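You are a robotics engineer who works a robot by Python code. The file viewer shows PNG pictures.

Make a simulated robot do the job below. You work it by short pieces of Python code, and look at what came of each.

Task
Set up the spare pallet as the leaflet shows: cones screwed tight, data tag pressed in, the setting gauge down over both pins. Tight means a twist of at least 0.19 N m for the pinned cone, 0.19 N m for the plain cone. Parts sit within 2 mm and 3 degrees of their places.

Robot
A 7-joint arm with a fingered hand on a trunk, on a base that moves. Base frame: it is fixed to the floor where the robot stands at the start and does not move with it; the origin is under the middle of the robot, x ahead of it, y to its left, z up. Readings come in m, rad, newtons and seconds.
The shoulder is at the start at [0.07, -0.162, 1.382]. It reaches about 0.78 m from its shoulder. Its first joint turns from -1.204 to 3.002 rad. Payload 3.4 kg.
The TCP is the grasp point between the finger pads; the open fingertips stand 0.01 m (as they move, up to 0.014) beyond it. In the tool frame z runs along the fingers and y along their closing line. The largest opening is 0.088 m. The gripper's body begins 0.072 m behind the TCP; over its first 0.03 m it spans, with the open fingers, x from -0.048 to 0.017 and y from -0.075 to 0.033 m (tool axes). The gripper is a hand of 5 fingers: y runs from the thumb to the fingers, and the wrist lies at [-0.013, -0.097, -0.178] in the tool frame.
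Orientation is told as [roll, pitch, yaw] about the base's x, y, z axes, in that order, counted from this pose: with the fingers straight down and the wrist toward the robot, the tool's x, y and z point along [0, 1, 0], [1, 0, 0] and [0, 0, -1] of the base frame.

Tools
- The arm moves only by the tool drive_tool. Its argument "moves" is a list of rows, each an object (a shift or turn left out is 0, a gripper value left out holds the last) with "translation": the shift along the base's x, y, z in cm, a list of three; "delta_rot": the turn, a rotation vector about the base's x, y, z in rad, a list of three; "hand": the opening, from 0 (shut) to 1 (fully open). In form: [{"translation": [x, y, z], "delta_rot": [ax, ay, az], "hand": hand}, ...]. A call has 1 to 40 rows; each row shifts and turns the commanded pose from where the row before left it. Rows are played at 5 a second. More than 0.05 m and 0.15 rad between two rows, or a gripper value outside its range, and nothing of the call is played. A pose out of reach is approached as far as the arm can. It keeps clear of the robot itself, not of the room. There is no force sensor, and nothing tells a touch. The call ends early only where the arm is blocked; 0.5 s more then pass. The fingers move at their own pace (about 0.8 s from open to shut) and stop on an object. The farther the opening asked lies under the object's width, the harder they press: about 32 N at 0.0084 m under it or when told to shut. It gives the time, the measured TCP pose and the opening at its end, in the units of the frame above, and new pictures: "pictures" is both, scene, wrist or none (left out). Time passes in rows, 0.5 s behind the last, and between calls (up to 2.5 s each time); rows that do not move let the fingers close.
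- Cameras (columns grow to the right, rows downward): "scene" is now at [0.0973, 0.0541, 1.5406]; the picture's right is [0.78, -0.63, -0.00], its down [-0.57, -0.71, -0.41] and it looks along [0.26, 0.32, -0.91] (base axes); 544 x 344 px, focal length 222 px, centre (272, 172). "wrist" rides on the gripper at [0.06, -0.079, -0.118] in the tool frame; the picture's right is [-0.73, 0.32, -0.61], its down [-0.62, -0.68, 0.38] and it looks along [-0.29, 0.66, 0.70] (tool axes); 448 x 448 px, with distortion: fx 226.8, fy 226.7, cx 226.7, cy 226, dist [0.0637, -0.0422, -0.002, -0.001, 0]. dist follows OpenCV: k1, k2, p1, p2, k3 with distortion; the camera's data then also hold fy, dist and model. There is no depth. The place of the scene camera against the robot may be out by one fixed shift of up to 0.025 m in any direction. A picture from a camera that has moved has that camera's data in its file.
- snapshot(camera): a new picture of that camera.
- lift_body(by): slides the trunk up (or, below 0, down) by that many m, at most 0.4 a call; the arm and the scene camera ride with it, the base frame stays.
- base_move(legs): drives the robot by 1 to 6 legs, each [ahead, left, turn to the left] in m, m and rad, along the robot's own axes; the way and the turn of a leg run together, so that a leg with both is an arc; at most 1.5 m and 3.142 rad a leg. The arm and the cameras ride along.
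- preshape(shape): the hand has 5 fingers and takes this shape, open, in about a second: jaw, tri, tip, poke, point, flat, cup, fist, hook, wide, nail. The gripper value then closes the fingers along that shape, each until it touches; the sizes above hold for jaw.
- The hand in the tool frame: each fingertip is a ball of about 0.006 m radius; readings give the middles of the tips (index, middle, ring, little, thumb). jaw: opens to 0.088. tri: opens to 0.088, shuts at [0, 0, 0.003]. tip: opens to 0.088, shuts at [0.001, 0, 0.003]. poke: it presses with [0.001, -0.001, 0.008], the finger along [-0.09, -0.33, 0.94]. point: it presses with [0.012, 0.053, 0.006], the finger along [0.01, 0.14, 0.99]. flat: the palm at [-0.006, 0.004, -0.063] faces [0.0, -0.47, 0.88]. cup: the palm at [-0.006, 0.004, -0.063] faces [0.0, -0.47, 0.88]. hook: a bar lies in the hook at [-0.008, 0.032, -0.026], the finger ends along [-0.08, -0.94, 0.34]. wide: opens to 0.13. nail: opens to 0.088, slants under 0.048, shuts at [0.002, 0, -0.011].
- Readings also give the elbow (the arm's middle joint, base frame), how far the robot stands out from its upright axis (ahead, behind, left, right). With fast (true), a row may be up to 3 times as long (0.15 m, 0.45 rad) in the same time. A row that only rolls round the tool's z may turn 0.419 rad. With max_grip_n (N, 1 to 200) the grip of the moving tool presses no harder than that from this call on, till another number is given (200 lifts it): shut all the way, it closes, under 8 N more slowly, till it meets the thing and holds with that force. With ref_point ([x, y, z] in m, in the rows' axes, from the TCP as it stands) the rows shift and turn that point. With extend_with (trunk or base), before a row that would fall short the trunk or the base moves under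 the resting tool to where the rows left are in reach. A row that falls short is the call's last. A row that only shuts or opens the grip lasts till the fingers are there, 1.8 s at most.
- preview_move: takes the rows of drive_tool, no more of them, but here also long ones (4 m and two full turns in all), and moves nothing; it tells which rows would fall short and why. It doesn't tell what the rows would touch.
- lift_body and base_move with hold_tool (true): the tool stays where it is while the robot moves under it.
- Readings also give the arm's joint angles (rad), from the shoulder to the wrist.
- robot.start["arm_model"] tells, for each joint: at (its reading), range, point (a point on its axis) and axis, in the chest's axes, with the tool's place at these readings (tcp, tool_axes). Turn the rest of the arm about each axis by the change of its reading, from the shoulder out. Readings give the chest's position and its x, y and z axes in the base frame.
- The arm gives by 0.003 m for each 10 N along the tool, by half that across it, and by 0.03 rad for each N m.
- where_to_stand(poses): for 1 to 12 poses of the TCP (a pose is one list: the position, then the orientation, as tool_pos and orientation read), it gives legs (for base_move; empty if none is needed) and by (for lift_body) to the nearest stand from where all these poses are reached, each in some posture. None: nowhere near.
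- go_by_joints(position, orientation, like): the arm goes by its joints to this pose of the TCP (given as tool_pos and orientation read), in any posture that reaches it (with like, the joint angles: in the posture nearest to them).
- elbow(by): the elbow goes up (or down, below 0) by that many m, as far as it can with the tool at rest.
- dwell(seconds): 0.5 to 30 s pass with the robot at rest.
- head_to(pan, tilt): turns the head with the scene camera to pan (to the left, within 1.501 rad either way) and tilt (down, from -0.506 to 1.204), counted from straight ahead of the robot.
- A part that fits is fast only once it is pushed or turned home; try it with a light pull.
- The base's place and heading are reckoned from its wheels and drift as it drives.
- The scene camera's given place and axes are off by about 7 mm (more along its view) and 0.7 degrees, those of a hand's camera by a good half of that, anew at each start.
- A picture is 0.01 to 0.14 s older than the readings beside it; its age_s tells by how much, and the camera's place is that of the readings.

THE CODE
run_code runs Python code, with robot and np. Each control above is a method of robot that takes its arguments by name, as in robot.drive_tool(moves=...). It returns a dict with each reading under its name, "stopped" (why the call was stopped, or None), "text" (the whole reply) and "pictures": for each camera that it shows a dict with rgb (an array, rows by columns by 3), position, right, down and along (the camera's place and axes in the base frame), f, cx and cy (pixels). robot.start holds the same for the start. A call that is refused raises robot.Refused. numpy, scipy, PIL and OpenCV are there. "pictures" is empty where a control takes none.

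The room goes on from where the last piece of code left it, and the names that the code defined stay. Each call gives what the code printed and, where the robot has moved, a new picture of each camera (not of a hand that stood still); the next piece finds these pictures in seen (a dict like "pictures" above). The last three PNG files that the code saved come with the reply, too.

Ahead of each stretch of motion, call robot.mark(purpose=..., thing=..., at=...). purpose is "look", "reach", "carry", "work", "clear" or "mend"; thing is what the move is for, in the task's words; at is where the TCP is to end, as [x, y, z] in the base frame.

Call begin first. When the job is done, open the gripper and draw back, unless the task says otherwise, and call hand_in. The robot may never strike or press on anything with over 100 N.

Request:
begin()

```text
The code runs in /workdir/runs/start0.
time_s: 0.0
tool_pos: [0.5106, -0.1892, 1.1983]
orientation: [0.002, 0.0, 0.0]
finger_gap: 0.0875
shape: jaw
fingertips: [[0.005, 0.0491, 0.0022], [-0.0087, 0.0501, 0.0028], [-0.0235, 0.0502, 0.0007], [-0.0359, 0.048, -0.0158], [-0.0002, -0.0505, 0.0012]]
joint angles: [1.592, 1.019, -1.618, 2.058, -2.157, 1.236, -1.991]
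elbow: [0.256, -0.4112, 1.3838]
trunk travel left (down, up): [-0.868, 0.072]
robot x, y, heading: [-0.0003, -0.0004, 0.001]
stands out: [0.575, 0.261, 0.261, 0.476]
chest position: [0.0001, -0.0019, 1.3812]
chest axes: [[1.0, 0.0, -0.0007], [0.0, 1.0, 0.0019], [0.0007, -0.0019, 1.0]]
head pan, tilt: [0.888, 1.148]
at 0 s; pictures: scene, wrist
```

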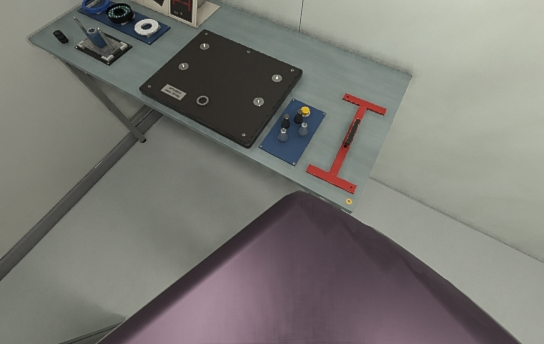

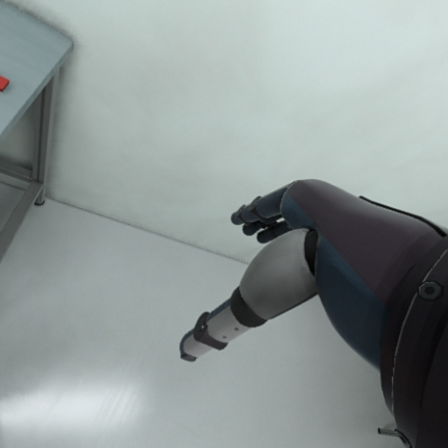

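```python
from PIL import Image
import cv2
print(robot.start.keys())
for k,v in robot.start.items():
    if k not in('pictures',): print(k, v)
for c,p in robot.start['pictures'].items():
    print(c,{k:v for k,v in p.items() if k!='rgb'})
im=robot.start['pictures']['scene']['rgb']
Image.fromarray(im).resize((544*3,344*3),Image.LANCZOS).save('a.png')
```

```text
dict_keys(['stopped', 'text', 'time_s', 'tool_pos', 'orientation', 'finger_gap', 'shape', 'fingertips', 'joint angles', 'elbow', 'trunk travel left (down, up)', 'robot x, y, heading', 'stands out', 'chest position', 'chest axes', 'head pan, tilt', 'pictures', 'arm_model'])
stopped None
text time_s: 0.0
tool_pos: [0.5106, -0.1892, 1.1983]
orientation: [0.002, 0.0, 0.0]
finger_gap: 0.0875
shape: jaw
fingertips: [[0.005, 0.0491, 0.0022], [-0.0087, 0.0501, 0.0028], [-0.0235, 0.0502, 0.0007], [-0.0359, 0.048, -0.0158], [-0.0002, -0.0505, 0.0012]]
joint angles: [1.592, 1.019, -1.618, 2.058, -2.157, 1.236, -1.991]
elbow: [0.256, -0.4112, 1.3838]
trunk travel left (down, up): [-0.868, 0.072]
robot x, y, heading: [-0.0003, -0.0004, 0.001]
stands out: [0.575, 0.261, 0.261, 0.476]
chest position: [0.0001, -0.0019, 1.3812]
chest axes: [[1.0, 0.0, -0.0007], [0.0, 1.0, 0.0019], [0.0007, -0.0019, 1.0]]
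head pan, tilt: [0.888, 1.148]
time_s 0.0
tool_pos [0.5106, -0.1892, 1.1983]
orientation [0.002, 0.0, 0.0]
finger_gap 0.0875
shape jaw
fingertips [[0.005, 0.0491, 0.0022], [-0.0087, 0.0501, 0.0028], [-0.0235, 0.0502, 0.0007], [-0.0359, 0.048, -0.0158], [-0.0002, -0.0505, 0.0012]]
joint angles [1.592, 1.019, -1.618, 2.058, -2.157, 1.236, -1.991]
elbow [0.256, -0.4112, 1.3838]
trunk travel left (down, up) [-0.868, 0.072]
robot x, y, heading [-0.0003, -0.0004, 0.001]
stands out [0.575, 0.261, 0.261, 0.476]
chest position [0.0001, -0.0019, 1.3812]
chest axes [[1.0, 0.0, -0.0007], [0.0, 1.0, 0.0019], [0.0007, -0.0019, 1.0]]
head pan, tilt [0.888, 1.148]
arm_model {'at': [1.59244, 1.0198, -1.61862, 2.05827, -2.1567, 1.23552, -1.99212], 'range': [[-1.15192, 2.96706], [-0.40143, 2.56563], [-2.56563, 2.56563], [0.03491, 2.51327], [-2.86234, 2.86234], [-1.41372, 1.41372], [-3.00197, 3.00197]], 'point': [[0.0691, -0.0926, 0.0002], [0.0691, -0.1591, 0.0003], [0.1176, -0.2381, 0.0016], [0.255, -0.4074, 0.0036], [0.322, -0.35, 0.0008], [0.4121, -0.1971, -0.005], [0.4452, -0.1973, -0.0489]], 'axis': [[0.0, -1.0, 0.0019], [0.0222, -0.0019, -0.9998], [0.5233, -0.852, 0.0132], [0.0184, 0.0268, 0.9995], [0.5076, 0.861, -0.0325], [-0.728, 0.4084, -0.5507], [0.6022, -0.0031, -0.7983]], 'slides': [False, False, False, False, False, False, False], 'tcp': [0.5091, -0.1852, -0.1828], 'tool_axes': [[0.0014, 1.0, -0.0028], [1.0, -0.0014, 0.0005], [0.0005, -0.0028, -1.0]]}
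scene {'position': array([0.0973, 0.0541, 1.5406]), 'right': array([ 0.7765, -0.6301, -0.0017]), 'down': array([-0.5748, -0.7073, -0.4115]), 'along': array([ 0.2581,  0.3205, -0.9114]), 'f': 221.9, 'cx': 272.0, 'cy': 172.0, 'age_s': 0.066}
wrist {'position': array([ 0.4311, -0.1302,  1.3154]), 'right': array([ 0.3241, -0.7264,  0.6061]), 'down': array([-0.6819, -0.6234, -0.3825]), 'along': array([ 0.6557, -0.2894, -0.6973]), 'f': 226.8, 'cx': 226.7, 'cy': 226.0, 'fy': 226.7, 'dist': array([ 0.0637, -0.0422, -0.002 , -0.001 ,  0.    ]), 'model': 'radial', 'age_s': 0.082}
at 0 s; pictures: a.png
```

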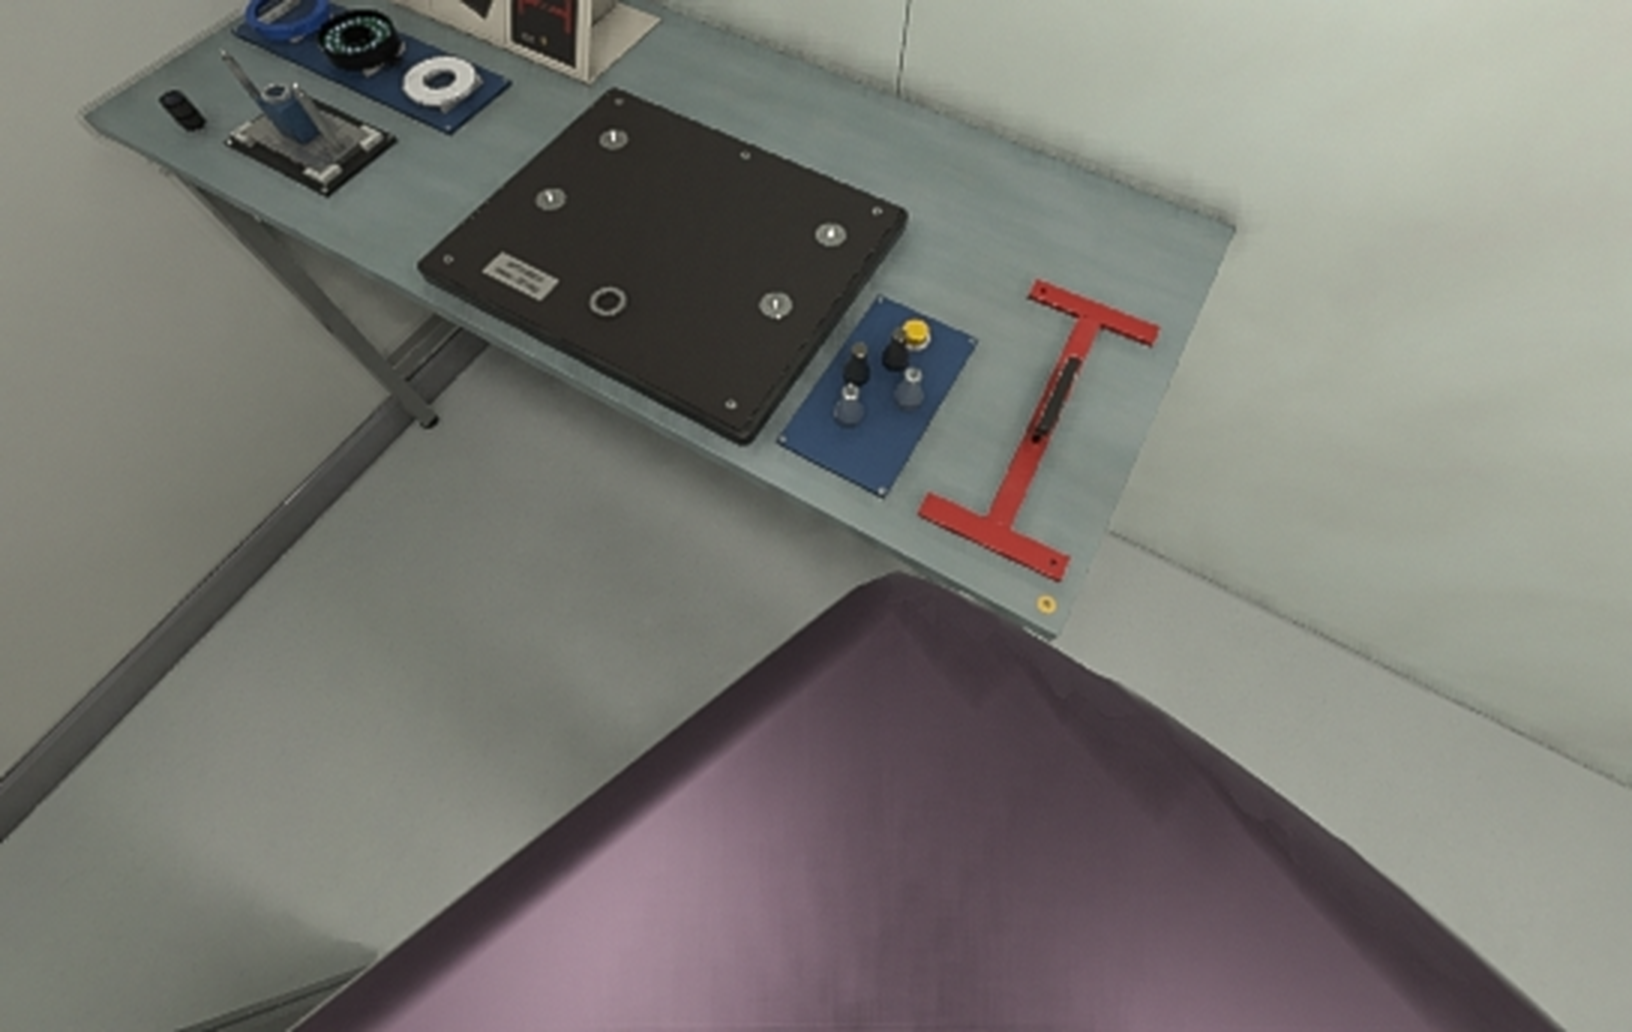

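```python
def ray(p,u,v):
    if 'dist' in p:
        K=np.array([[p['f'],0,p['cx']],[0,p['fy'],p['cy']],[0,0,1]])
        xy=cv2.undistortPoints(np.array([[[u,v]]],float),K,np.array(p['dist']))[0,0]
    else:
        xy=((u-p['cx'])/p['f'],(v-p['cy'])/p['f'])
    d=np.array(p['along'])+xy[0]*np.array(p['right'])+xy[1]*np.array(p['down'])
    return d/np.linalg.norm(d)
def onz(p,u,v,z):
    d=ray(p,u,v);o=np.array(p['position']);return o+d*(z-o[2])/d[2]
def proj(p,X):
    X=np.atleast_2d(np.array(X,float))-np.array(p['position'])
    c=np.stack([X@np.array(p['right']),X@np.array(p['down']),X@np.array(p['along'])],1)
    if 'dist' in p:
        K=np.array([[p['f'],0,p['cx']],[0,p['fy'],p['cy']],[0,0,1]])
        return cv2.projectPoints(c,np.zeros(3),np.zeros(3),K,np.array(p['dist']))[0][:,0]
    return np.stack([p['cx']+p['f']*c[:,0]/c[:,2],p['cy']+p['f']*c[:,1]/c[:,2]],1)
def crop(p,x0,y0,x1,y1,s,name,grid=True):
    from PIL import ImageDraw
    im=Image.fromarray(p['rgb'] if isinstance(p,dict) else p).crop((x0,y0,x1,y1)).resize((int((x1-x0)*s),int((y1-y0)*s)),Image.BICUBIC)
    if grid:
        d=ImageDraw.Draw(im)
        st=10 if s>=5 else 20
        for x in range((x0//st+1)*st,x1,st):
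            d.line([((x-x0+.5)*s,0),((x-x0+.5)*s,8)],fill=(255,255,0));d.text(((x-x0+.5)*s+2,8),str(x),fill=(255,255,0))
        for y in range((y0//st+1)*st,y1,st):
            d.line([(0,(y-y0+.5)*s),(8,(y-y0+.5)*s)],fill=(255,255,0));d.text((10,(y-y0+.5)*s-5),str(y),fill=(255,255,0))
    im.save(name);return im
S0=robot.start['pictures']['scene']
for z in (0.75,0.85,0.95):
    print(z,[np.round(onz(S0,u/3,v/3,z),3) for u,v in [(85,118),(1055,636),(1235,228),(745,440),(420,268)]])
robot.mark(purpose='look',thing='leaflet and table',at=[0.5106,-0.1892,1.1983])
r=robot.head_to(pan=1.15,tilt=0.75)
S1=r['pictures']['scene']
crop(S1,0,0,544,344,3,'a.png')
```

```text
0.75 [array([-0.202,  1.764,  0.75 ]), array([0.445, 0.027, 0.75 ]), array([1.169, 0.302, 0.75 ]), array([0.318, 0.483, 0.75 ]), array([0.108, 1.055, 0.75 ])]
0.85 [array([-0.164,  1.548,  0.85 ]), array([0.401, 0.031, 0.85 ]), array([1.033, 0.27 , 0.85 ]), array([0.29 , 0.428, 0.85 ]), array([0.107, 0.929, 0.85 ])]
0.95 [array([-0.126,  1.332,  0.95 ]), array([0.357, 0.034, 0.95 ]), array([0.898, 0.239, 0.95 ]), array([0.262, 0.374, 0.95 ]), array([0.105, 0.802, 0.95 ])]
at 1 s; pictures: scene, wrist, a.png
```

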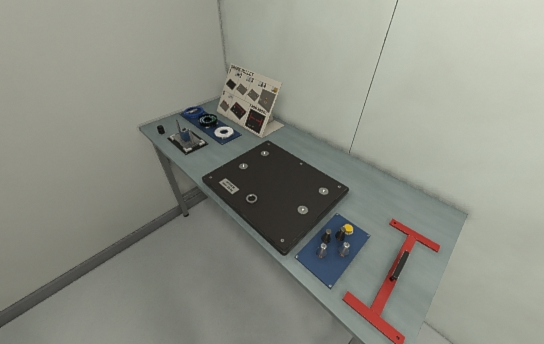

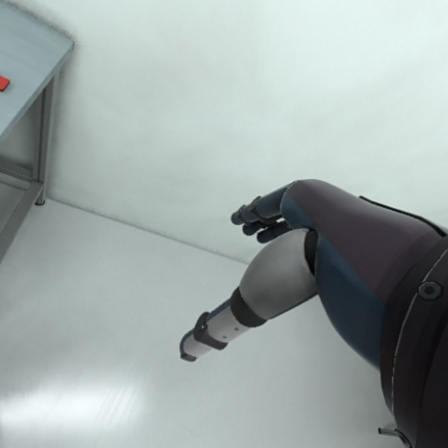

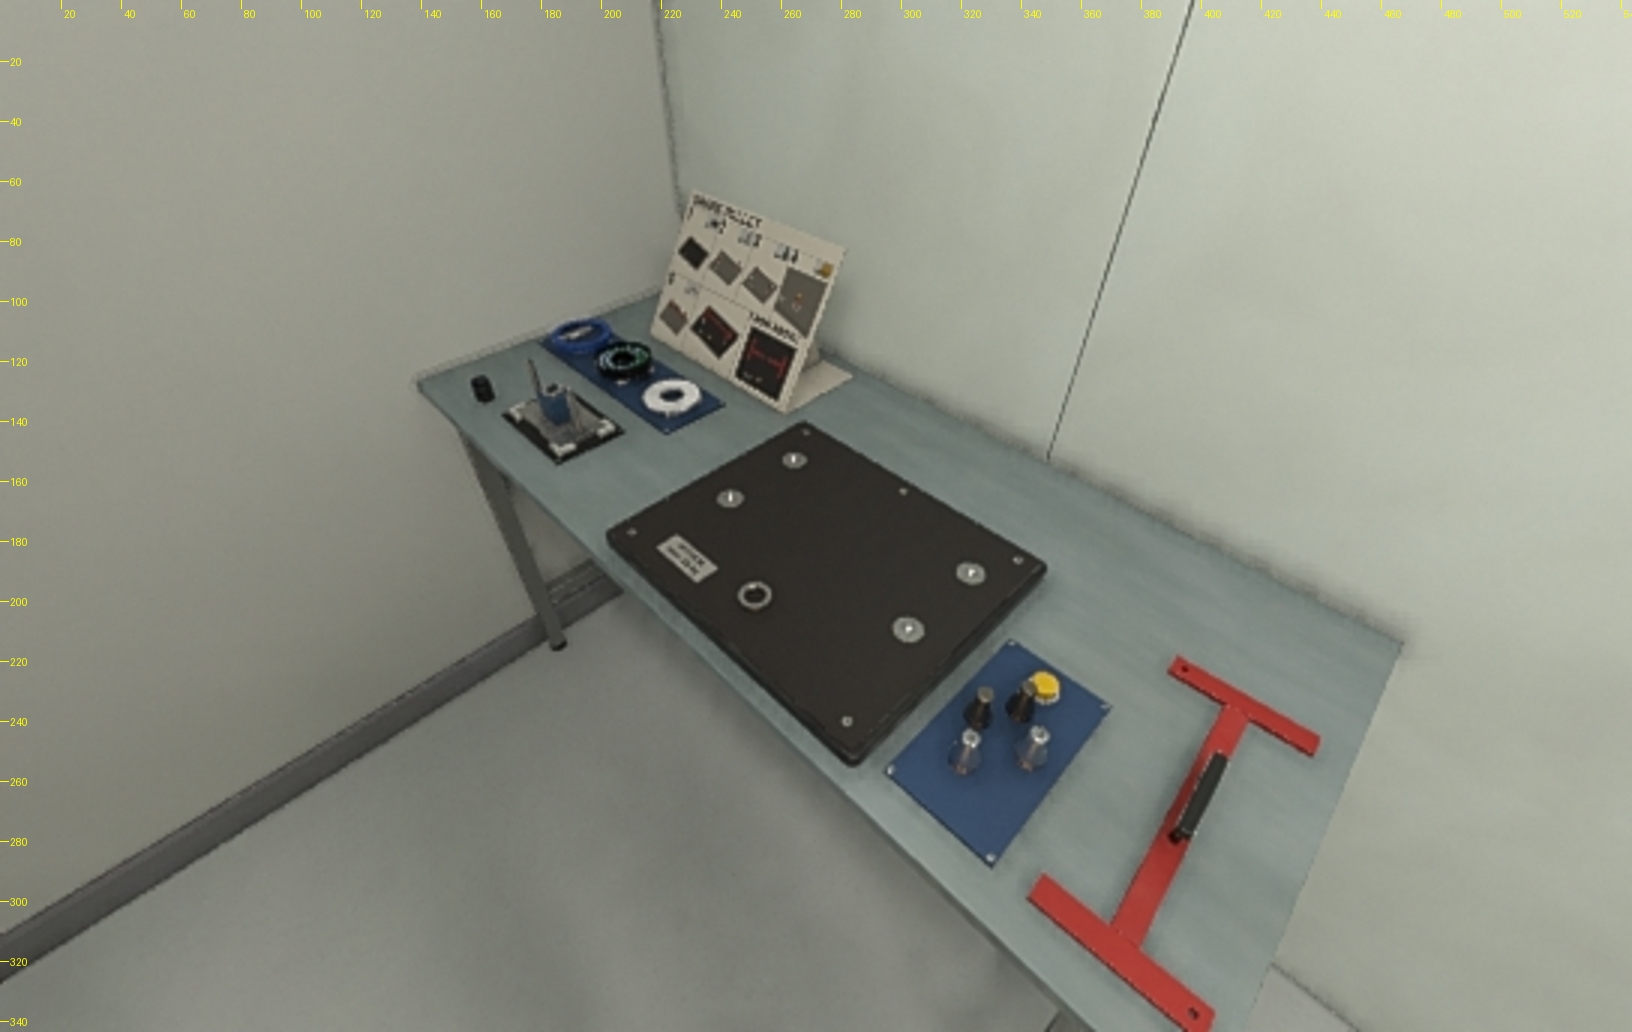

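```python
def tri(obs):
    A=np.zeros((3,3));b=np.zeros(3)
    for p,u,v in obs:
        d=ray(p,u,v);M=np.eye(3)-np.outer(d,d);A+=M;b+=M@np.array(p['position'])
    X=np.linalg.solve(A,b)
    return X,[np.round(proj(p,X)[0]-[u,v],1) for p,u,v in obs]
W0=robot.start['pictures']['wrist']
crop(W0,0,0,150,230,5,'b.png')
crop(S1,200,50,300,150,10,'a.png')
print(tri([(S0,411.5,76),(W0,73,42),(S1,467,213.5)]))
print('foot',onz(S1,186,215,0),onz(S0,143,141,0), onz(W0,40,204,0))
for k in ('position','right','down','along'):print(k,S1[k])
```

```text
(array([1.00190314, 0.26433527, 0.86469586]), [array([-1.3,  1.5]), array([ 1.9, -3.6]), array([-0.5,  0.7])])
foot [-0.1174612   1.45228711  0.        ] [-1.06828267e-01  1.47312394e+00  2.22044605e-16] [0.95764692 0.27253626 0.        ]
position [0.0947 0.095  1.5771]
right [ 0.9135 -0.4069 -0.0014]
down [-0.2777 -0.6211 -0.7329]
along [ 0.2973  0.6699 -0.6803]
at 1 s; pictures: b.png, a.png
```

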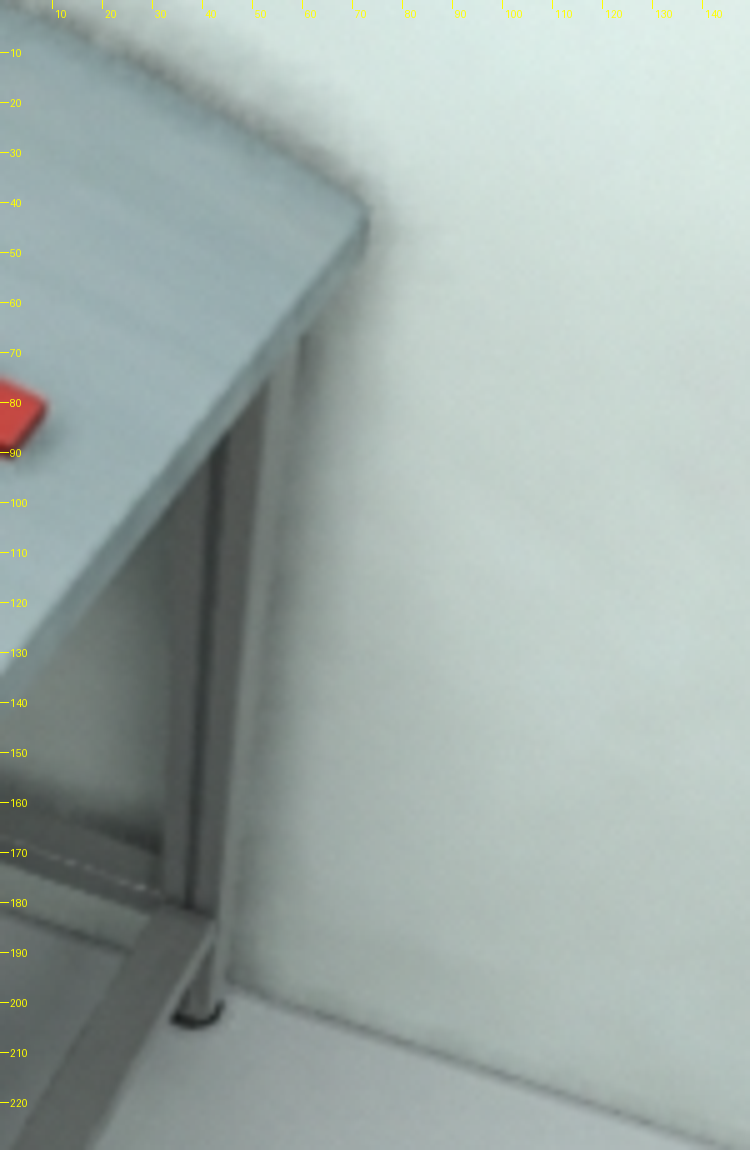

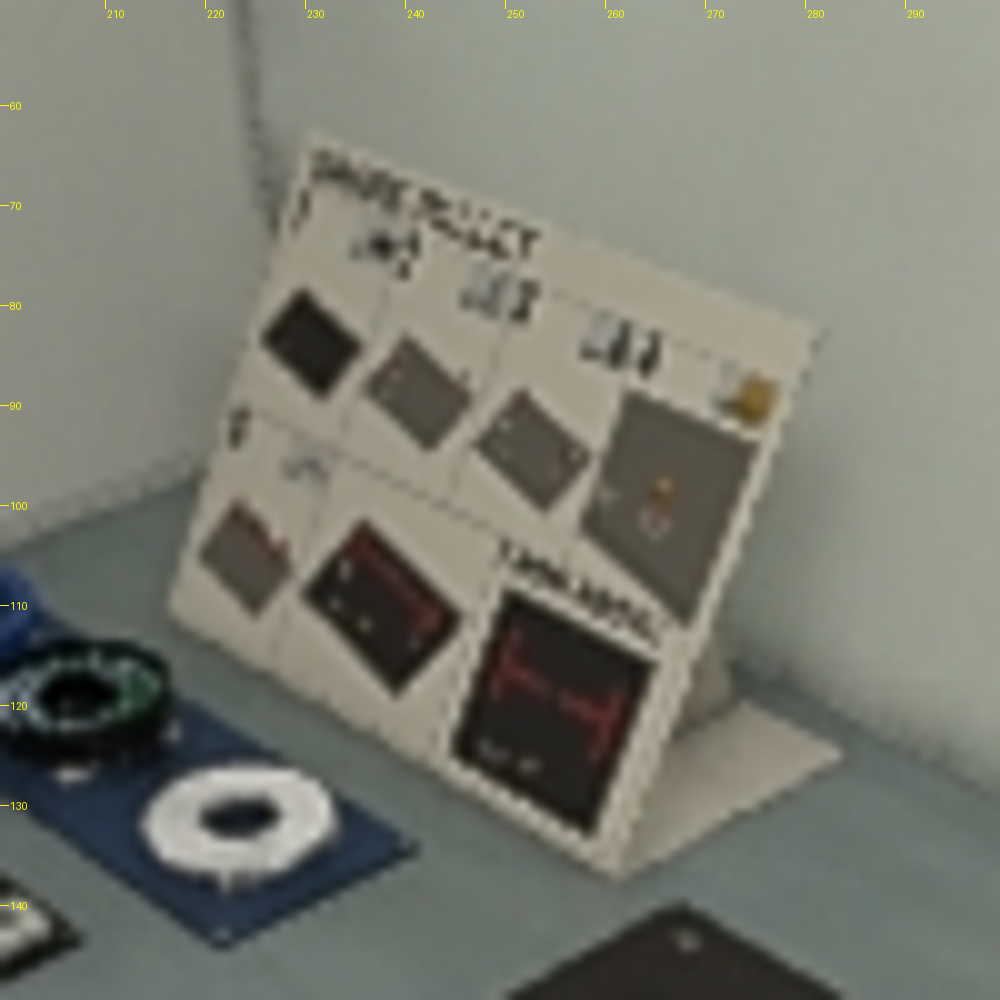

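```python
ZT=0.86
pts={'frontL':(139,127),'backR':(467,213.5),'leafBL':(216,110),'leafBR':(261,137),'palFL':(202,178),'palFR':(285,254),'palBR':(349,189),'palBL':(267,140),
'trayFL':(295,257),'trayFR':(330,289),'trayBR':(370,235),'trayBL':(337,213),'handle':(400,265)}
P={k:onz(S1,*v,ZT+(0.02 if k[:3]=='pal' else 0)) for k,v in pts.items()}
P['frontR']=onz(S0,352,211,ZT)
e=P['frontL']-P['frontR'];th=np.arctan2(e[1],e[0])-np.pi/2;print(th)
Rt=np.array([[np.cos(th),np.sin(th)],[-np.sin(th),np.cos(th)]])
for k,v in P.items():print(k,v.round(3),(Rt@v[:2]).round(3))
crop(S1,280,200,450,344,7,'a.png')
crop(S0,250,85,400,215,8,'b.png')
```

```text
0.3686745681291028
frontL [-0.167  1.5    0.86 ] [0.384 1.459]
backR [1.013 0.267 0.86 ] [ 1.041 -0.116]
leafBL [0.313 1.523 0.86 ] [0.84  1.308]
leafBR [0.47  1.096 0.86 ] [0.834 0.853]
palFL [0.096 0.874 0.88 ] [0.405 0.78 ]
palFR [0.277 0.4   0.88 ] [0.402 0.274]
palBR [0.656 0.55  0.88 ] [0.81  0.277]
palBL [0.479 1.028 0.88 ] [0.817 0.786]
trayFL [0.308 0.386 0.86 ] [0.426 0.249]
trayFR [0.357 0.254 0.86 ] [0.424 0.108]
trayBR [0.596 0.348 0.86 ] [0.682 0.11 ]
trayBL [0.546 0.478 0.86 ] [0.682 0.249]
handle [0.608 0.222 0.86 ] [ 0.647 -0.012]
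frontR [0.399 0.033 0.86 ] [ 0.384 -0.113]
at 1 s; pictures: a.png, b.png
```

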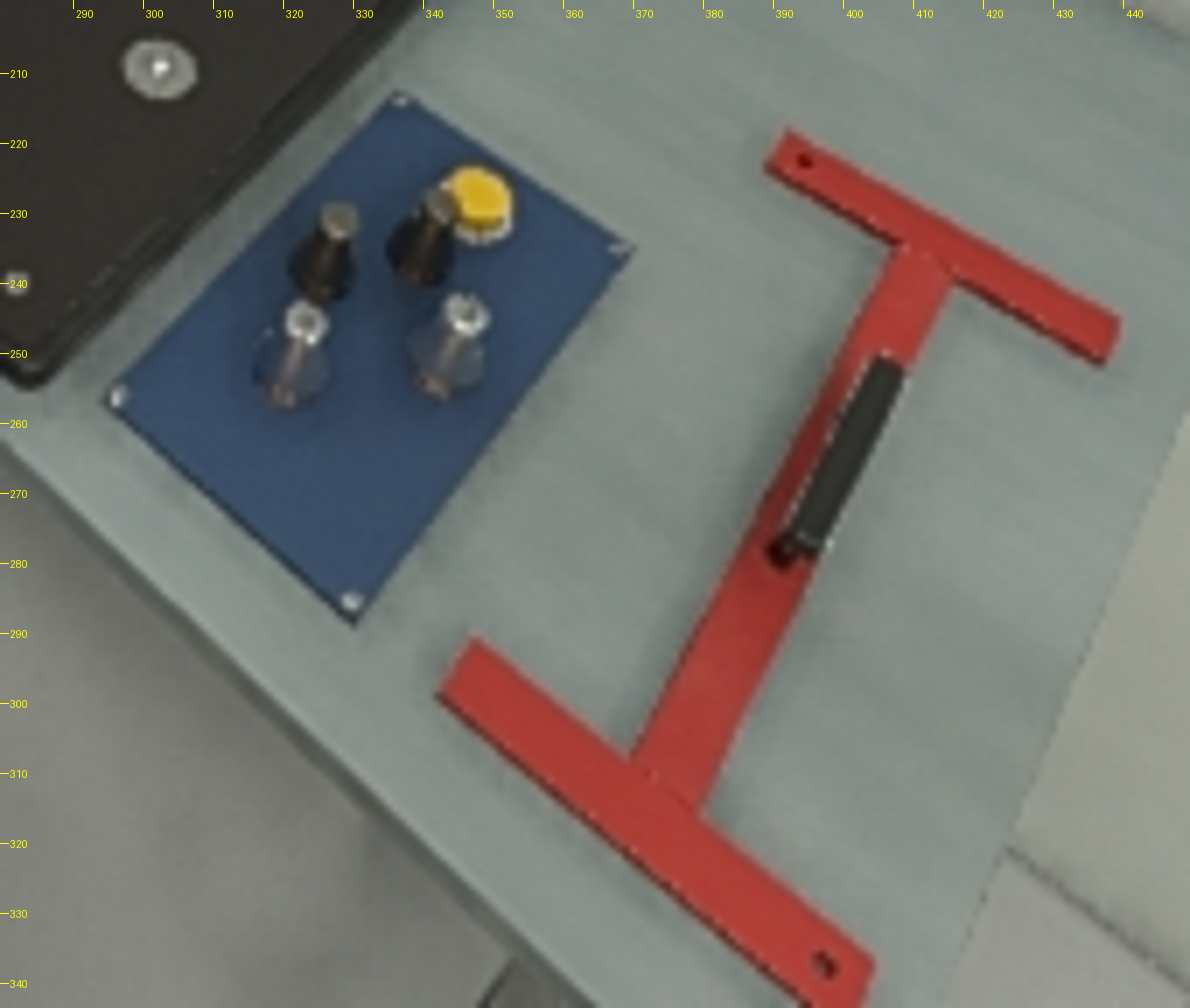

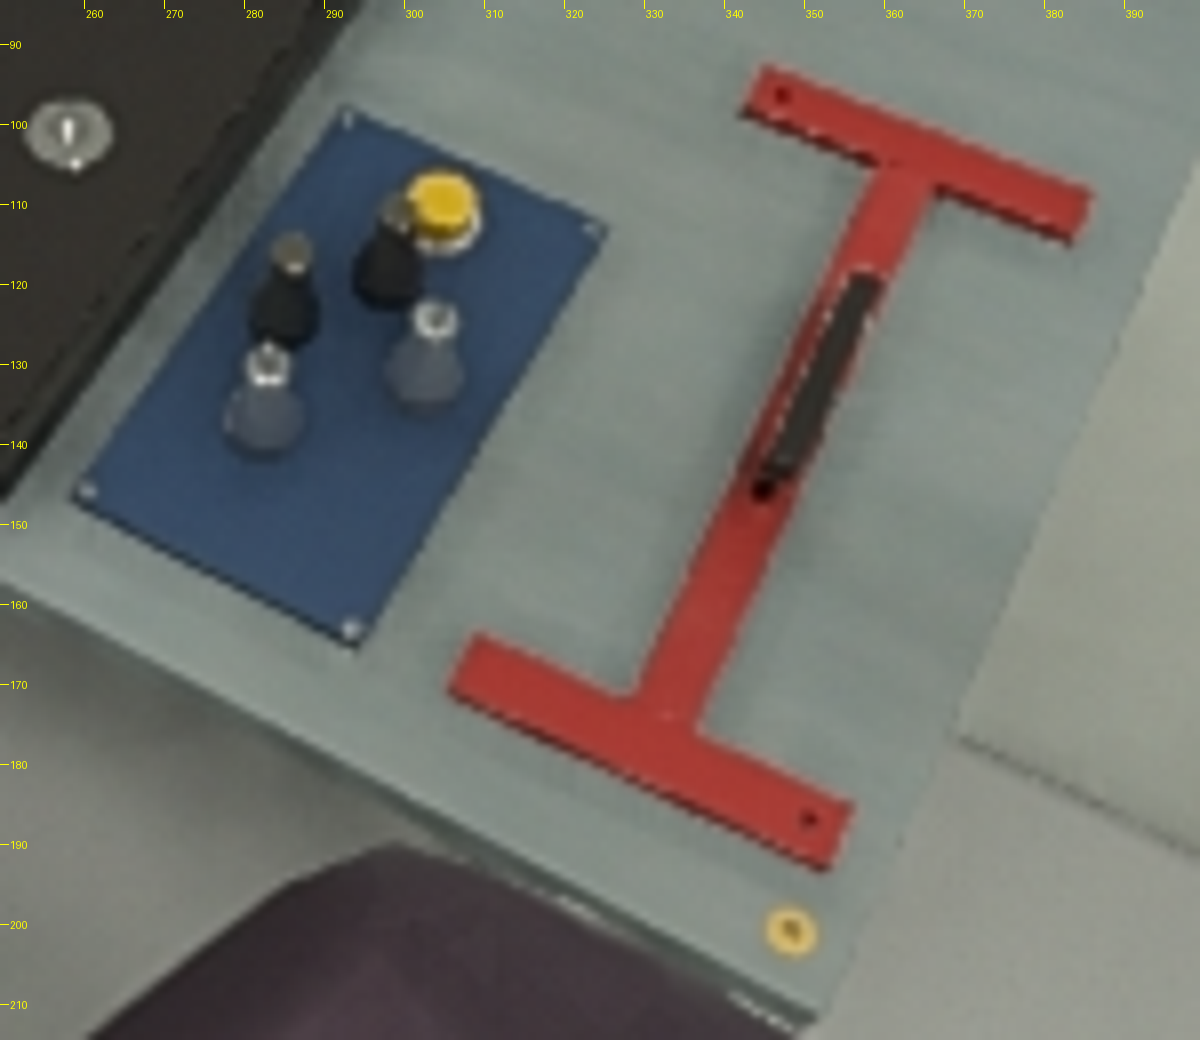

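```python
from scipy.spatial.transform import Rotation as Rot
from scipy.optimize import least_squares
AM=robot.start['arm_model']
q0=np.array(AM['at']);RNG=np.array(AM['range']);PT=np.array(AM['point']);AX=np.array(AM['axis']);AX/=np.linalg.norm(AX,axis=1)[:,None]
TCP0=np.array(AM['tcp']);RT0=np.array(AM['tool_axes']).T
def rod(a,t):
    K=np.array([[0,-a[2],a[1]],[a[2],0,-a[0]],[-a[1],a[0],0]]);return np.eye(3)+np.sin(t)*K+(1-np.cos(t))*K@K
def fk(q,full=False):
    R=np.eye(3);t=np.zeros(3);ps=[];ax=[]
    for i in range(7):
        ps.append(R@PT[i]+t);ax.append(R@AX[i])
        Ri=rod(AX[i],q[i]-q0[i]);t=t+R@(PT[i]-Ri@PT[i]);R=R@Ri
    if full:return R@TCP0+t,R@RT0,np.array(ps),np.array(ax)
    return R@TCP0+t,R@RT0
RB=np.array([[0,1,0],[1,0,0],[0,0,-1.]]).T
def ori2R(o):return Rot.from_euler('xyz',o).as_matrix()@RB
def R2ori(R):return Rot.from_matrix(R@RB.T).as_euler('xyz')
def ik(p,R,qs,it=60,marg=0.06):
    q=qs.copy()
    for k in range(it):
        x,Rx,ps,ax=fk(q,True)
        e=np.r_[p-x,0.3*Rot.from_matrix(R@Rx.T).as_rotvec()]
        if np.linalg.norm(e)<2e-4:return q,True
        J=np.vstack([np.cross(ax,x-ps).T,0.3*ax.T])
        free=np.ones(7,bool)
        for _ in range(3):
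            Jf=J*free
            dq=Jf.T@np.linalg.solve(Jf@Jf.T+1e-4*np.eye(6),e)
            bad=((q<=RNG[:,0]+marg+1e-6)&(dq<0))|((q>=RNG[:,1]-marg-1e-6)&(dq>0))
            if not bad.any():break
            free&=~bad
        m=np.abs(dq).max()
        if m>0.3:dq*=0.3/m
        q=np.clip(q+dq,RNG[:,0]+marg,RNG[:,1]-marg)
    return q,False
def yawrange(p,y0=0.5):
    q,ok=ik(p,ori2R([0,0,y0]),q0,200)
    if not ok:return None
    out=[]
    for s in(-1,1):
        qq=q.copy();y=y0
        while abs(y)<4:
            q2,ok=ik(p,ori2R([0,0,y+s*0.1]),qq)
            if not ok:break
            qq=q2;y+=s*.1
        out.append(round(y,1))
    return out
for dz in(-0.45,-0.35,-0.25):
    print('dz',dz)
    for x in (0.4,0.5,0.6,0.68):
        print(x,[ (y,yawrange(np.array([x,y,dz]))) for y in(-0.45,-0.3,-0.15,0,0.15)])
print('wall',Rt@onz(S1,0,327,0)[:2],Rt@onz(S1,207,197,0)[:2])
for k,uv in {'FL':(243,166),'BL':(264,153),'FR':(302.4,209.4),'BR':(323,190.5),'sock':(251,198)}.items():print(k,(Rt@onz(S1,*uv,0.88)[:2]).round(3))
```

```text
dz -0.45
0.4 [(-0.45, [-0.7, 0.8]), (-0.3, [-0.1, 0.9]), (-0.15, [0.4, 1.2]), (0, None), (0.15, [-0.3, 1.5])]
0.5 [(-0.45, [-2.0, 0.5]), (-0.3, [-2.3, 0.8]), (-0.15, [0.2, 1.0]), (0, [-1.4, 1.2]), (0.15, [-0.4, 1.0])]
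0.6 [(-0.45, None), (-0.3, None), (-0.15, None), (0, [-0.7, 0.6]), (0.15, None)]
0.68 [(-0.45, None), (-0.3, None), (-0.15, None), (0, None), (0.15, None)]
dz -0.35
0.4 [(-0.45, [-0.4, 0.7]), (-0.3, [-1.0, 0.5]), (-0.15, [0.2, 1.0]), (0, [-4.0, 1.4]), (0.15, [-0.2, 1.6])]
0.5 [(-0.45, None), (-0.3, None), (-0.15, [-1.8, 0.8]), (0, [-1.4, 1.1]), (0.15, [-0.5, 1.1])]
0.6 [(-0.45, None), (-0.3, None), (-0.15, [-1.5, 0.5]), (0, [-1.2, 0.7]), (0.15, [-0.2, 0.7])]
0.68 [(-0.45, None), (-0.3, None), (-0.15, None), (0, None), (0.15, None)]
dz -0.25
0.4 [(-0.45, [-0.4, 1.5]), (-0.3, [-0.6, 1.6]), (-0.15, [0.2, 0.9]), (0, [-2.1, 1.3]), (0.15, [-0.3, 1.4])]
0.5 [(-0.45, None), (-0.3, None), (-0.15, [-1.5, 0.7]), (0, [-1.4, 1.0]), (0.15, [-0.5, 1.1])]
0.6 [(-0.45, None), (-0.3, None), (-0.15, [-1.4, 0.5]), (0, [-1.1, 0.7]), (0.15, [-0.4, 0.8])]
0.68 [(-0.45, None), (-0.3, None), (-0.15, None), (0, None), (0.15, None)]
wall [-0.782618    1.44774685] [0.65558106 1.44315758]
FL [0.587 0.713]
BL [0.726 0.714]
FR [0.586 0.349]
BR [0.725 0.35 ]
sock [0.482 0.536]
at 1 s; pictures: none, as the robot has not moved
```

```python
import time
t=time.time()
rows=[{'translation':[5,0,-10]}]+[{'delta_rot':[0,0,-0.1]} for i in range(30)]
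r=robot.preview_move(moves=rows);print(time.time()-t);print(r)
rows=[{'translation':[5,0,-10]}]+[{'delta_rot':[0,0,0.1]} for i in range(30)]
r=robot.preview_move(moves=rows);print(r['text'])
```

```text
0.6746532917022705
{'stopped': None, 'text': 'would fall short: row 20, 21, 22, 23, 24, 25, 26, 27, 28, 29, 30, 31 (row 20: joint 3, 6 at its end (1 is at the shoulder); short by 0.002 m and 0.052 rad; no clear posture reaches the last pose from here; it does with the base 0.1 m ahead and 0.0 to the left; it does with the tool turned by [0.07, -0.524, 0.0] rad about the base axes; with extend_with the robot looks for a place from which the rows are in reach)\nfingertips at the last pose, as now bent (base frame): [[0.512, -0.2, 1.096], [0.509, -0.186, 1.095], [0.507, -0.173, 1.098], [0.507, -0.159, 1.114], [0.609, -0.181, 1.097]]', 'would fall short': 'row 20, 21, 22, 23, 24, 25, 26, 27, 28, 29, 30, 31 (row 20: joint 3, 6 at its end (1 is at the shoulder); short by 0.002 m and 0.052 rad; no clear posture reaches the last pose from here; it does with the base 0.1 m ahead and 0.0 to the left; it does with the tool turned by [0.07, -0.524, 0.0] rad about the base axes; with extend_with the robot looks for a place from which the rows are in reach)', 'fingertips at the last pose, as now bent (base frame)': [[0.512, -0.2, 1.096], [0.509, -0.186, 1.095], [0.507, -0.173, 1.098], [0.507, -0.159, 1.114], [0.609, -0.181, 1.097]], 'pictures': {}}
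would fall short: row 8, 9, 10, 11, 12, 13, 14, 15, 16, 17, 18, 19, 20, 21, 22, 23, 24, 25, 26, 27, 28, 29, 30, 31 (row 8: joint 7 at its end (1 is at the shoulder); short by 0.0 m and 0.087 rad; no clear posture reaches the last pose from here; it does with the base 0.2 m ahead and 0.0 to the left; it does with the tool turned by [-0.07, -0.524, 0.0] rad about the base axes; with extend_with the robot looks for a place from which the rows are in reach)
fingertips at the last pose, as now bent (base frame): [[0.511, -0.186, 1.096], [0.512, -0.172, 1.095], [0.514, -0.158, 1.098], [0.518, -0.146, 1.114], [0.609, -0.195, 1.097]]
at 1 s; pictures: scene, wrist
```

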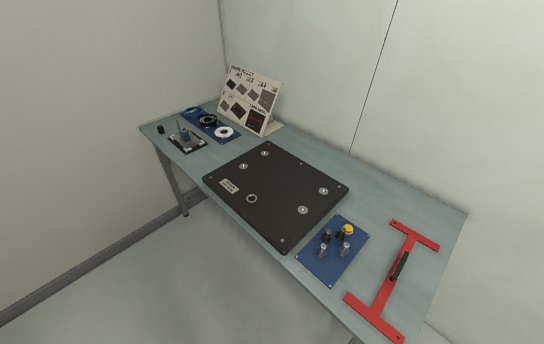

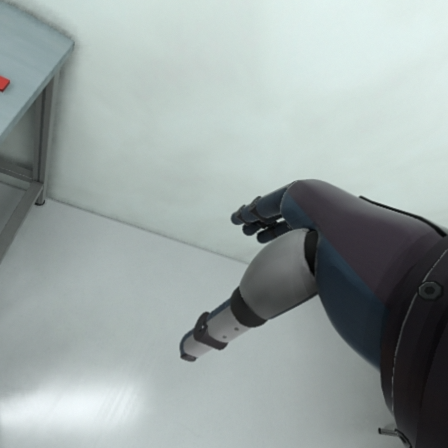

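```python
import re
cur=np.array([0.5106,-0.1892,1.1983])
def firstshort(r):
    s=r.get('would fall short')
    if not s or not re.search(r'row (\d+)',str(s)):return None
    return int(re.search(r'row (\d+)',s).group(1))
def prange(pr):
    a=np.arctan2(pr[1]+0.162,pr[0]-0.07)-0.3
    out=[]
    for s in(-1,1):
        rows=[{'translation':list((pr-cur)*100),'delta_rot':[0,0,a]}]+[{'delta_rot':[0,0,s*0.1]} for i in range(25)]
        n=firstshort(robot.preview_move(moves=rows))
        if n==1:return None
        out.append(round(a+s*0.1*((n or 27)-2),1))
    return out
T={'FL':(0.587,0.713),'BL':(0.726,0.714),'FR':(0.586,0.349),'BR':(0.725,0.35),'cone':(0.58,0.17),'hand':(0.62,0.0),'mid':(0.655,0.53)}
t=time.time()
for drop in(0.12,0.22):
  for phi,v in((0,0.55),(0.4,0.5),(0.8,0.45)):
    Rp=np.array([[np.cos(phi),np.sin(phi)],[-np.sin(phi),np.cos(phi)]])
    res={}
    for k,x in T.items():
        pr=np.r_[Rp@(np.array(x)-[0.09,v]),0.91+drop]
        q=prange(pr);res[k]=None if q is None else [float(round(y+phi,1)) for y in q]
    print(drop,phi,v,res)
print(time.time()-t)
```

```text
0.12 0 0.55 {'FL': [-0.6, 1.2], 'BL': None, 'FR': [-2.4, 0.8], 'BR': [-1.5, 0.4], 'cone': [-2.5, 0.2], 'hand': [-1.8, -0.4], 'mid': [-1.5, 0.9]}
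0.12 0.4 0.5 {'FL': [-1.1, 1.4], 'BL': [-0.3, 0.9], 'FR': [-2.9, 0.9], 'BR': [-1.9, 0.5], 'cone': [-2.3, 1.6], 'hand': [-2.4, -0.3], 'mid': [-1.7, 1.1]}
0.12 0.8 0.45 {'FL': [-1.2, 1.6], 'BL': [-0.7, 1.0], 'FR': [-0.5, 2.1], 'BR': [-2.0, 0.6], 'cone': None, 'hand': [-2.6, 0.7], 'mid': [-1.9, 1.2]}
0.22 0 0.55 {'FL': [-0.6, 1.3], 'BL': [-0.1, 0.7], 'FR': [-2.0, 0.7], 'BR': [-1.6, 0.4], 'cone': [-1.9, 0.2], 'hand': [-2.0, -0.3], 'mid': [-1.4, 0.9]}
0.22 0.4 0.5 {'FL': [-1.1, 1.4], 'BL': [-0.6, 1.0], 'FR': [-0.5, 2.1], 'BR': [-1.6, 0.5], 'cone': [-3.3, 0.3], 'hand': [-1.6, -0.3], 'mid': [-1.5, 1.0]}
0.22 0.8 0.45 {'FL': [-1.0, 1.5], 'BL': [-0.9, 1.1], 'FR': None, 'BR': [-0.6, 0.6], 'cone': None, 'hand': [-2.7, -0.2], 'mid': [-0.7, 1.1]}
44.70029878616333
at 1 s; pictures: scene, wrist
```

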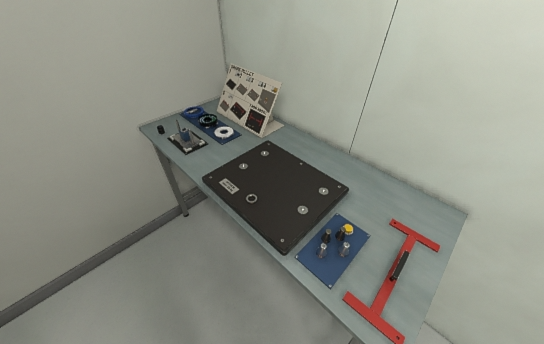

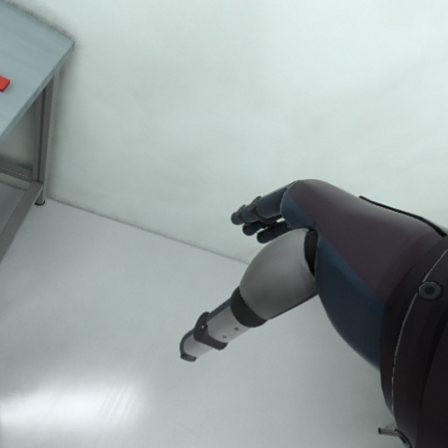

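```python
def leg(dx,dy,w):
    if abs(w)<1e-6:return [dx,dy,w]
    V=np.array([[np.sin(w),-(1-np.cos(w))],[1-np.cos(w),np.sin(w)]])/w
    a=np.linalg.solve(V,[dx,dy]);return [float(a[0]),float(a[1]),float(w)]
g=Rt.T@np.array([0.09,0.53]);L=leg(g[0],g[1],th+0.4);print(g,L)
hp=Rt.T@np.array([0.633,0.554])
robot.mark(purpose='reach',thing='spare pallet (stand in front of it)',at=[hp[0],hp[1],1.198])
r=robot.base_move(legs=[L]);print(r['text'])
S2=r['pictures']['scene']
```

```text
[-0.10704855  0.52682123] [0.1007520389757795, 0.5417650580336906, 0.7686745681291028]
time_s: 4.6
tool_pos: [0.3979, 0.7399, 1.1973]
orientation: [0.004, 0.003, 0.743]
finger_gap: 0.0875
shape: jaw
fingertips: [[0.005, 0.0491, 0.0022], [-0.0087, 0.0501, 0.0028], [-0.0235, 0.0502, 0.0007], [-0.0359, 0.048, -0.0158], [-0.0002, -0.0505, 0.0012]]
joint angles: [1.592, 1.023, -1.618, 2.058, -2.154, 1.234, -1.995]
elbow: [0.3602, 0.4054, 1.3828]
trunk travel left (down, up): [-0.868, 0.072]
robot x, y, heading: [-0.1062, 0.5345, 0.746]
stands out: [0.574, 0.261, 0.261, 0.478]
chest position: [-0.1049, 0.5327, 1.3804]
chest axes: [[0.7356, 0.6774, -0.0003], [-0.6774, 0.7356, 0.0031], [0.0023, -0.0021, 1.0]]
head pan, tilt: [1.152, 0.749]
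at 5 s; pictures: scene, wrist
```

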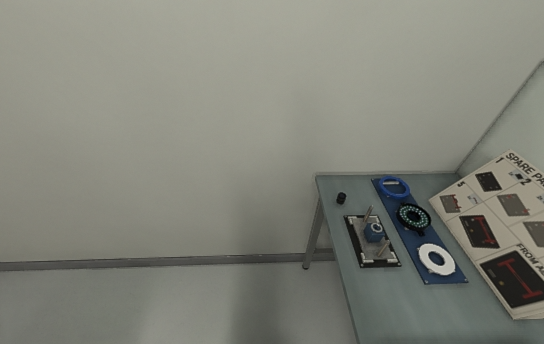

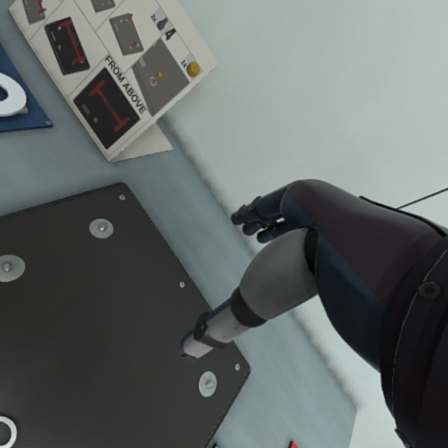

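```python
W2=seen['wrist']
crop(W2,0,0,230,180,6,'b.png')
robot.mark(purpose='look',thing='leaflet',at=r['tool_pos'])
r=robot.head_to(pan=-0.42,tilt=0.75)
S3=r['pictures']['scene']
crop(S3,0,0,544,344,3,'a.png')
```

```text
at 7 s; pictures: scene, wrist, b.png, a.png
```

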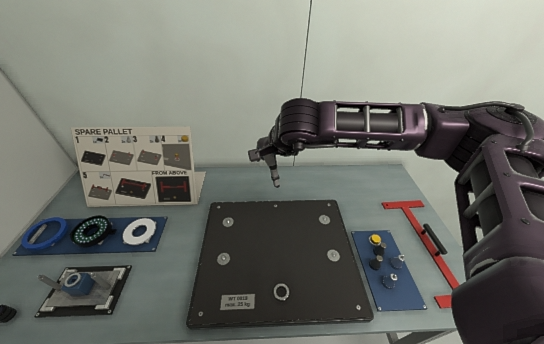

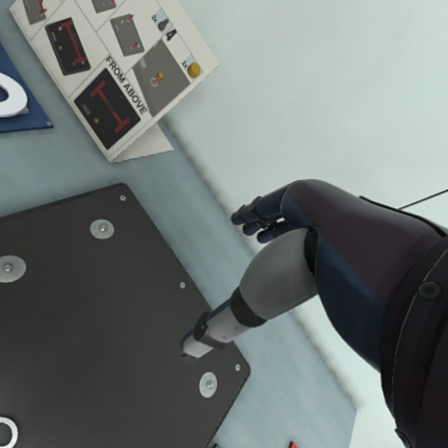

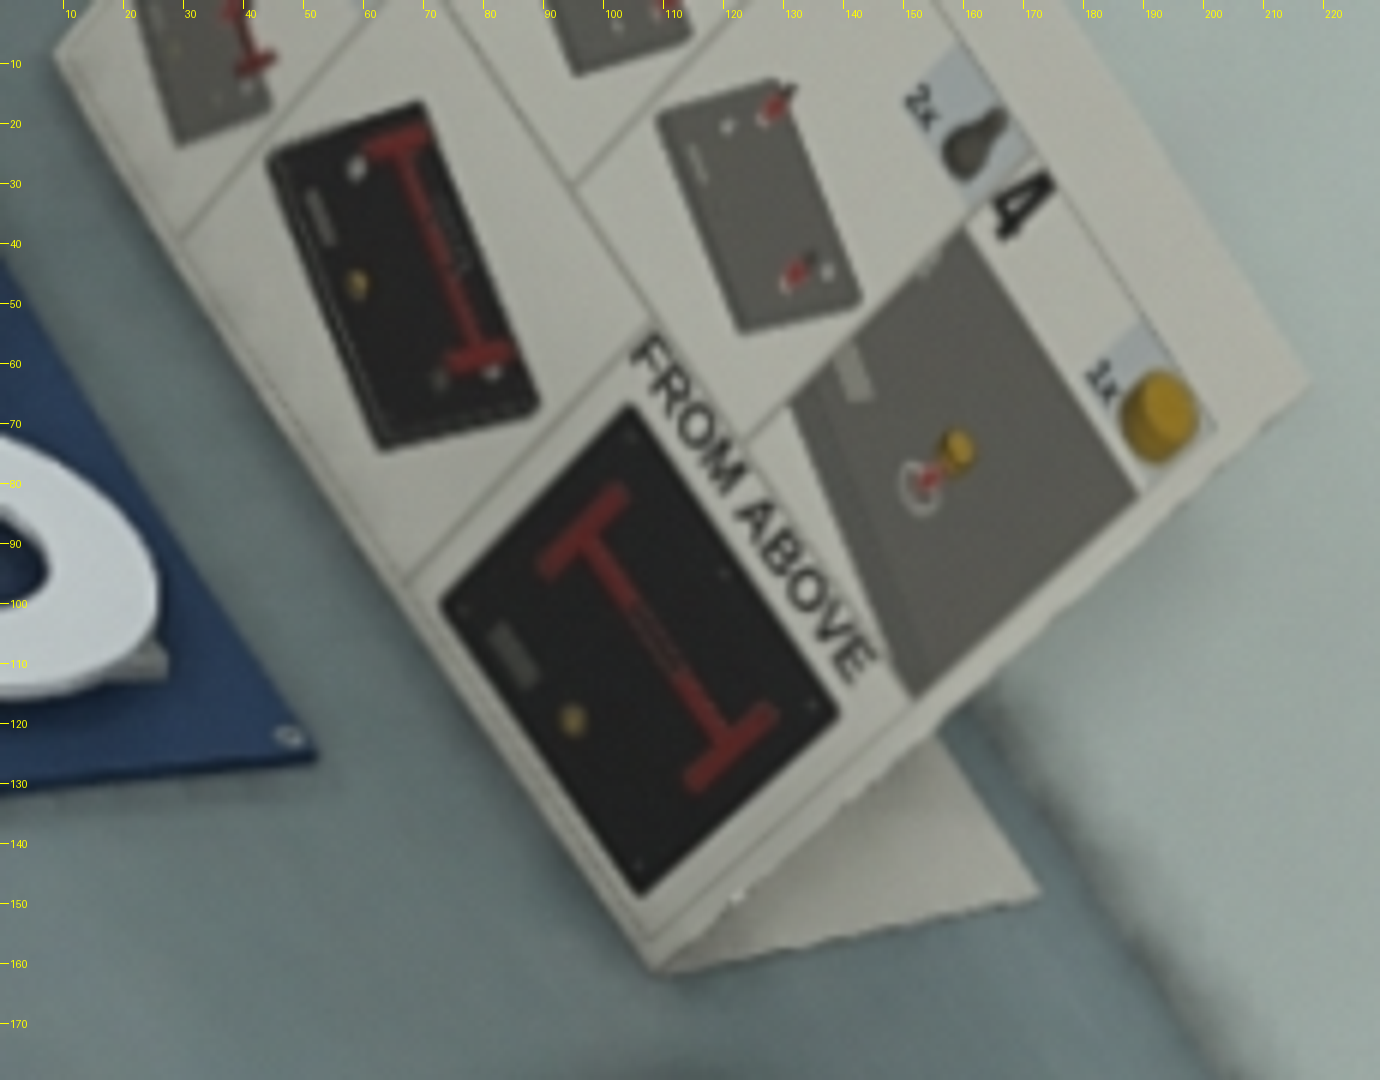

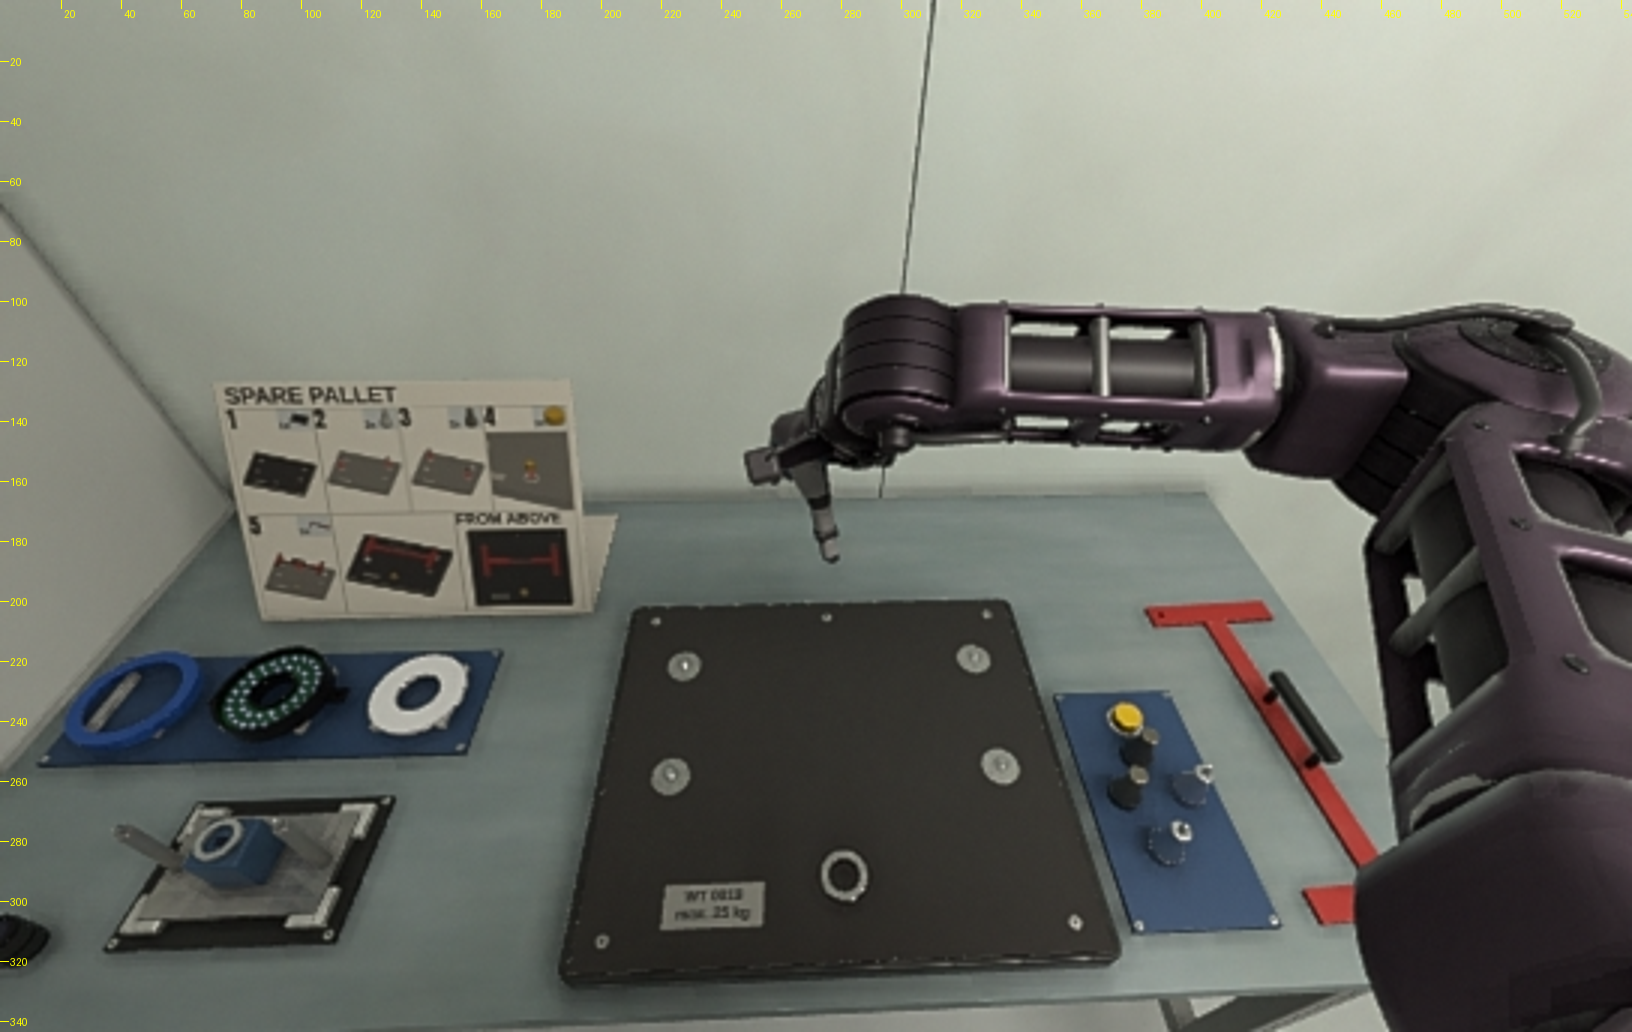

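```python
def snap(cam,n=4):
    ps=[robot.snapshot(camera=cam)['pictures'][cam] for i in range(n)]
    p=dict(ps[-1]);p['f32']=np.mean([q['rgb'].astype(np.float32) for q in ps],0);p['rgb']=np.clip(p['f32']+.5,0,255).astype(np.uint8);return p
S3=snap('scene',6);W3=snap('wrist',6)
print(robot.snapshot(camera='scene')['text'])
crop(S3,65,120,205,212,11,'a.png')
def warp(p,quad,w,h,name):
    H=cv2.getPerspectiveTransform(np.float32(quad),np.float32([[0,0],[w,0],[w,h],[0,h]]))
    Image.fromarray(cv2.warpPerspective(p['rgb'],H,(w,h),flags=cv2.INTER_CUBIC)).save(name)
crop(S2,425,140,544,325,7,'b.png')
crop(S3,345,215,435,320,11,'c.png')
```

```text
taken
at 7 s; pictures: a.png, b.png, c.png
```

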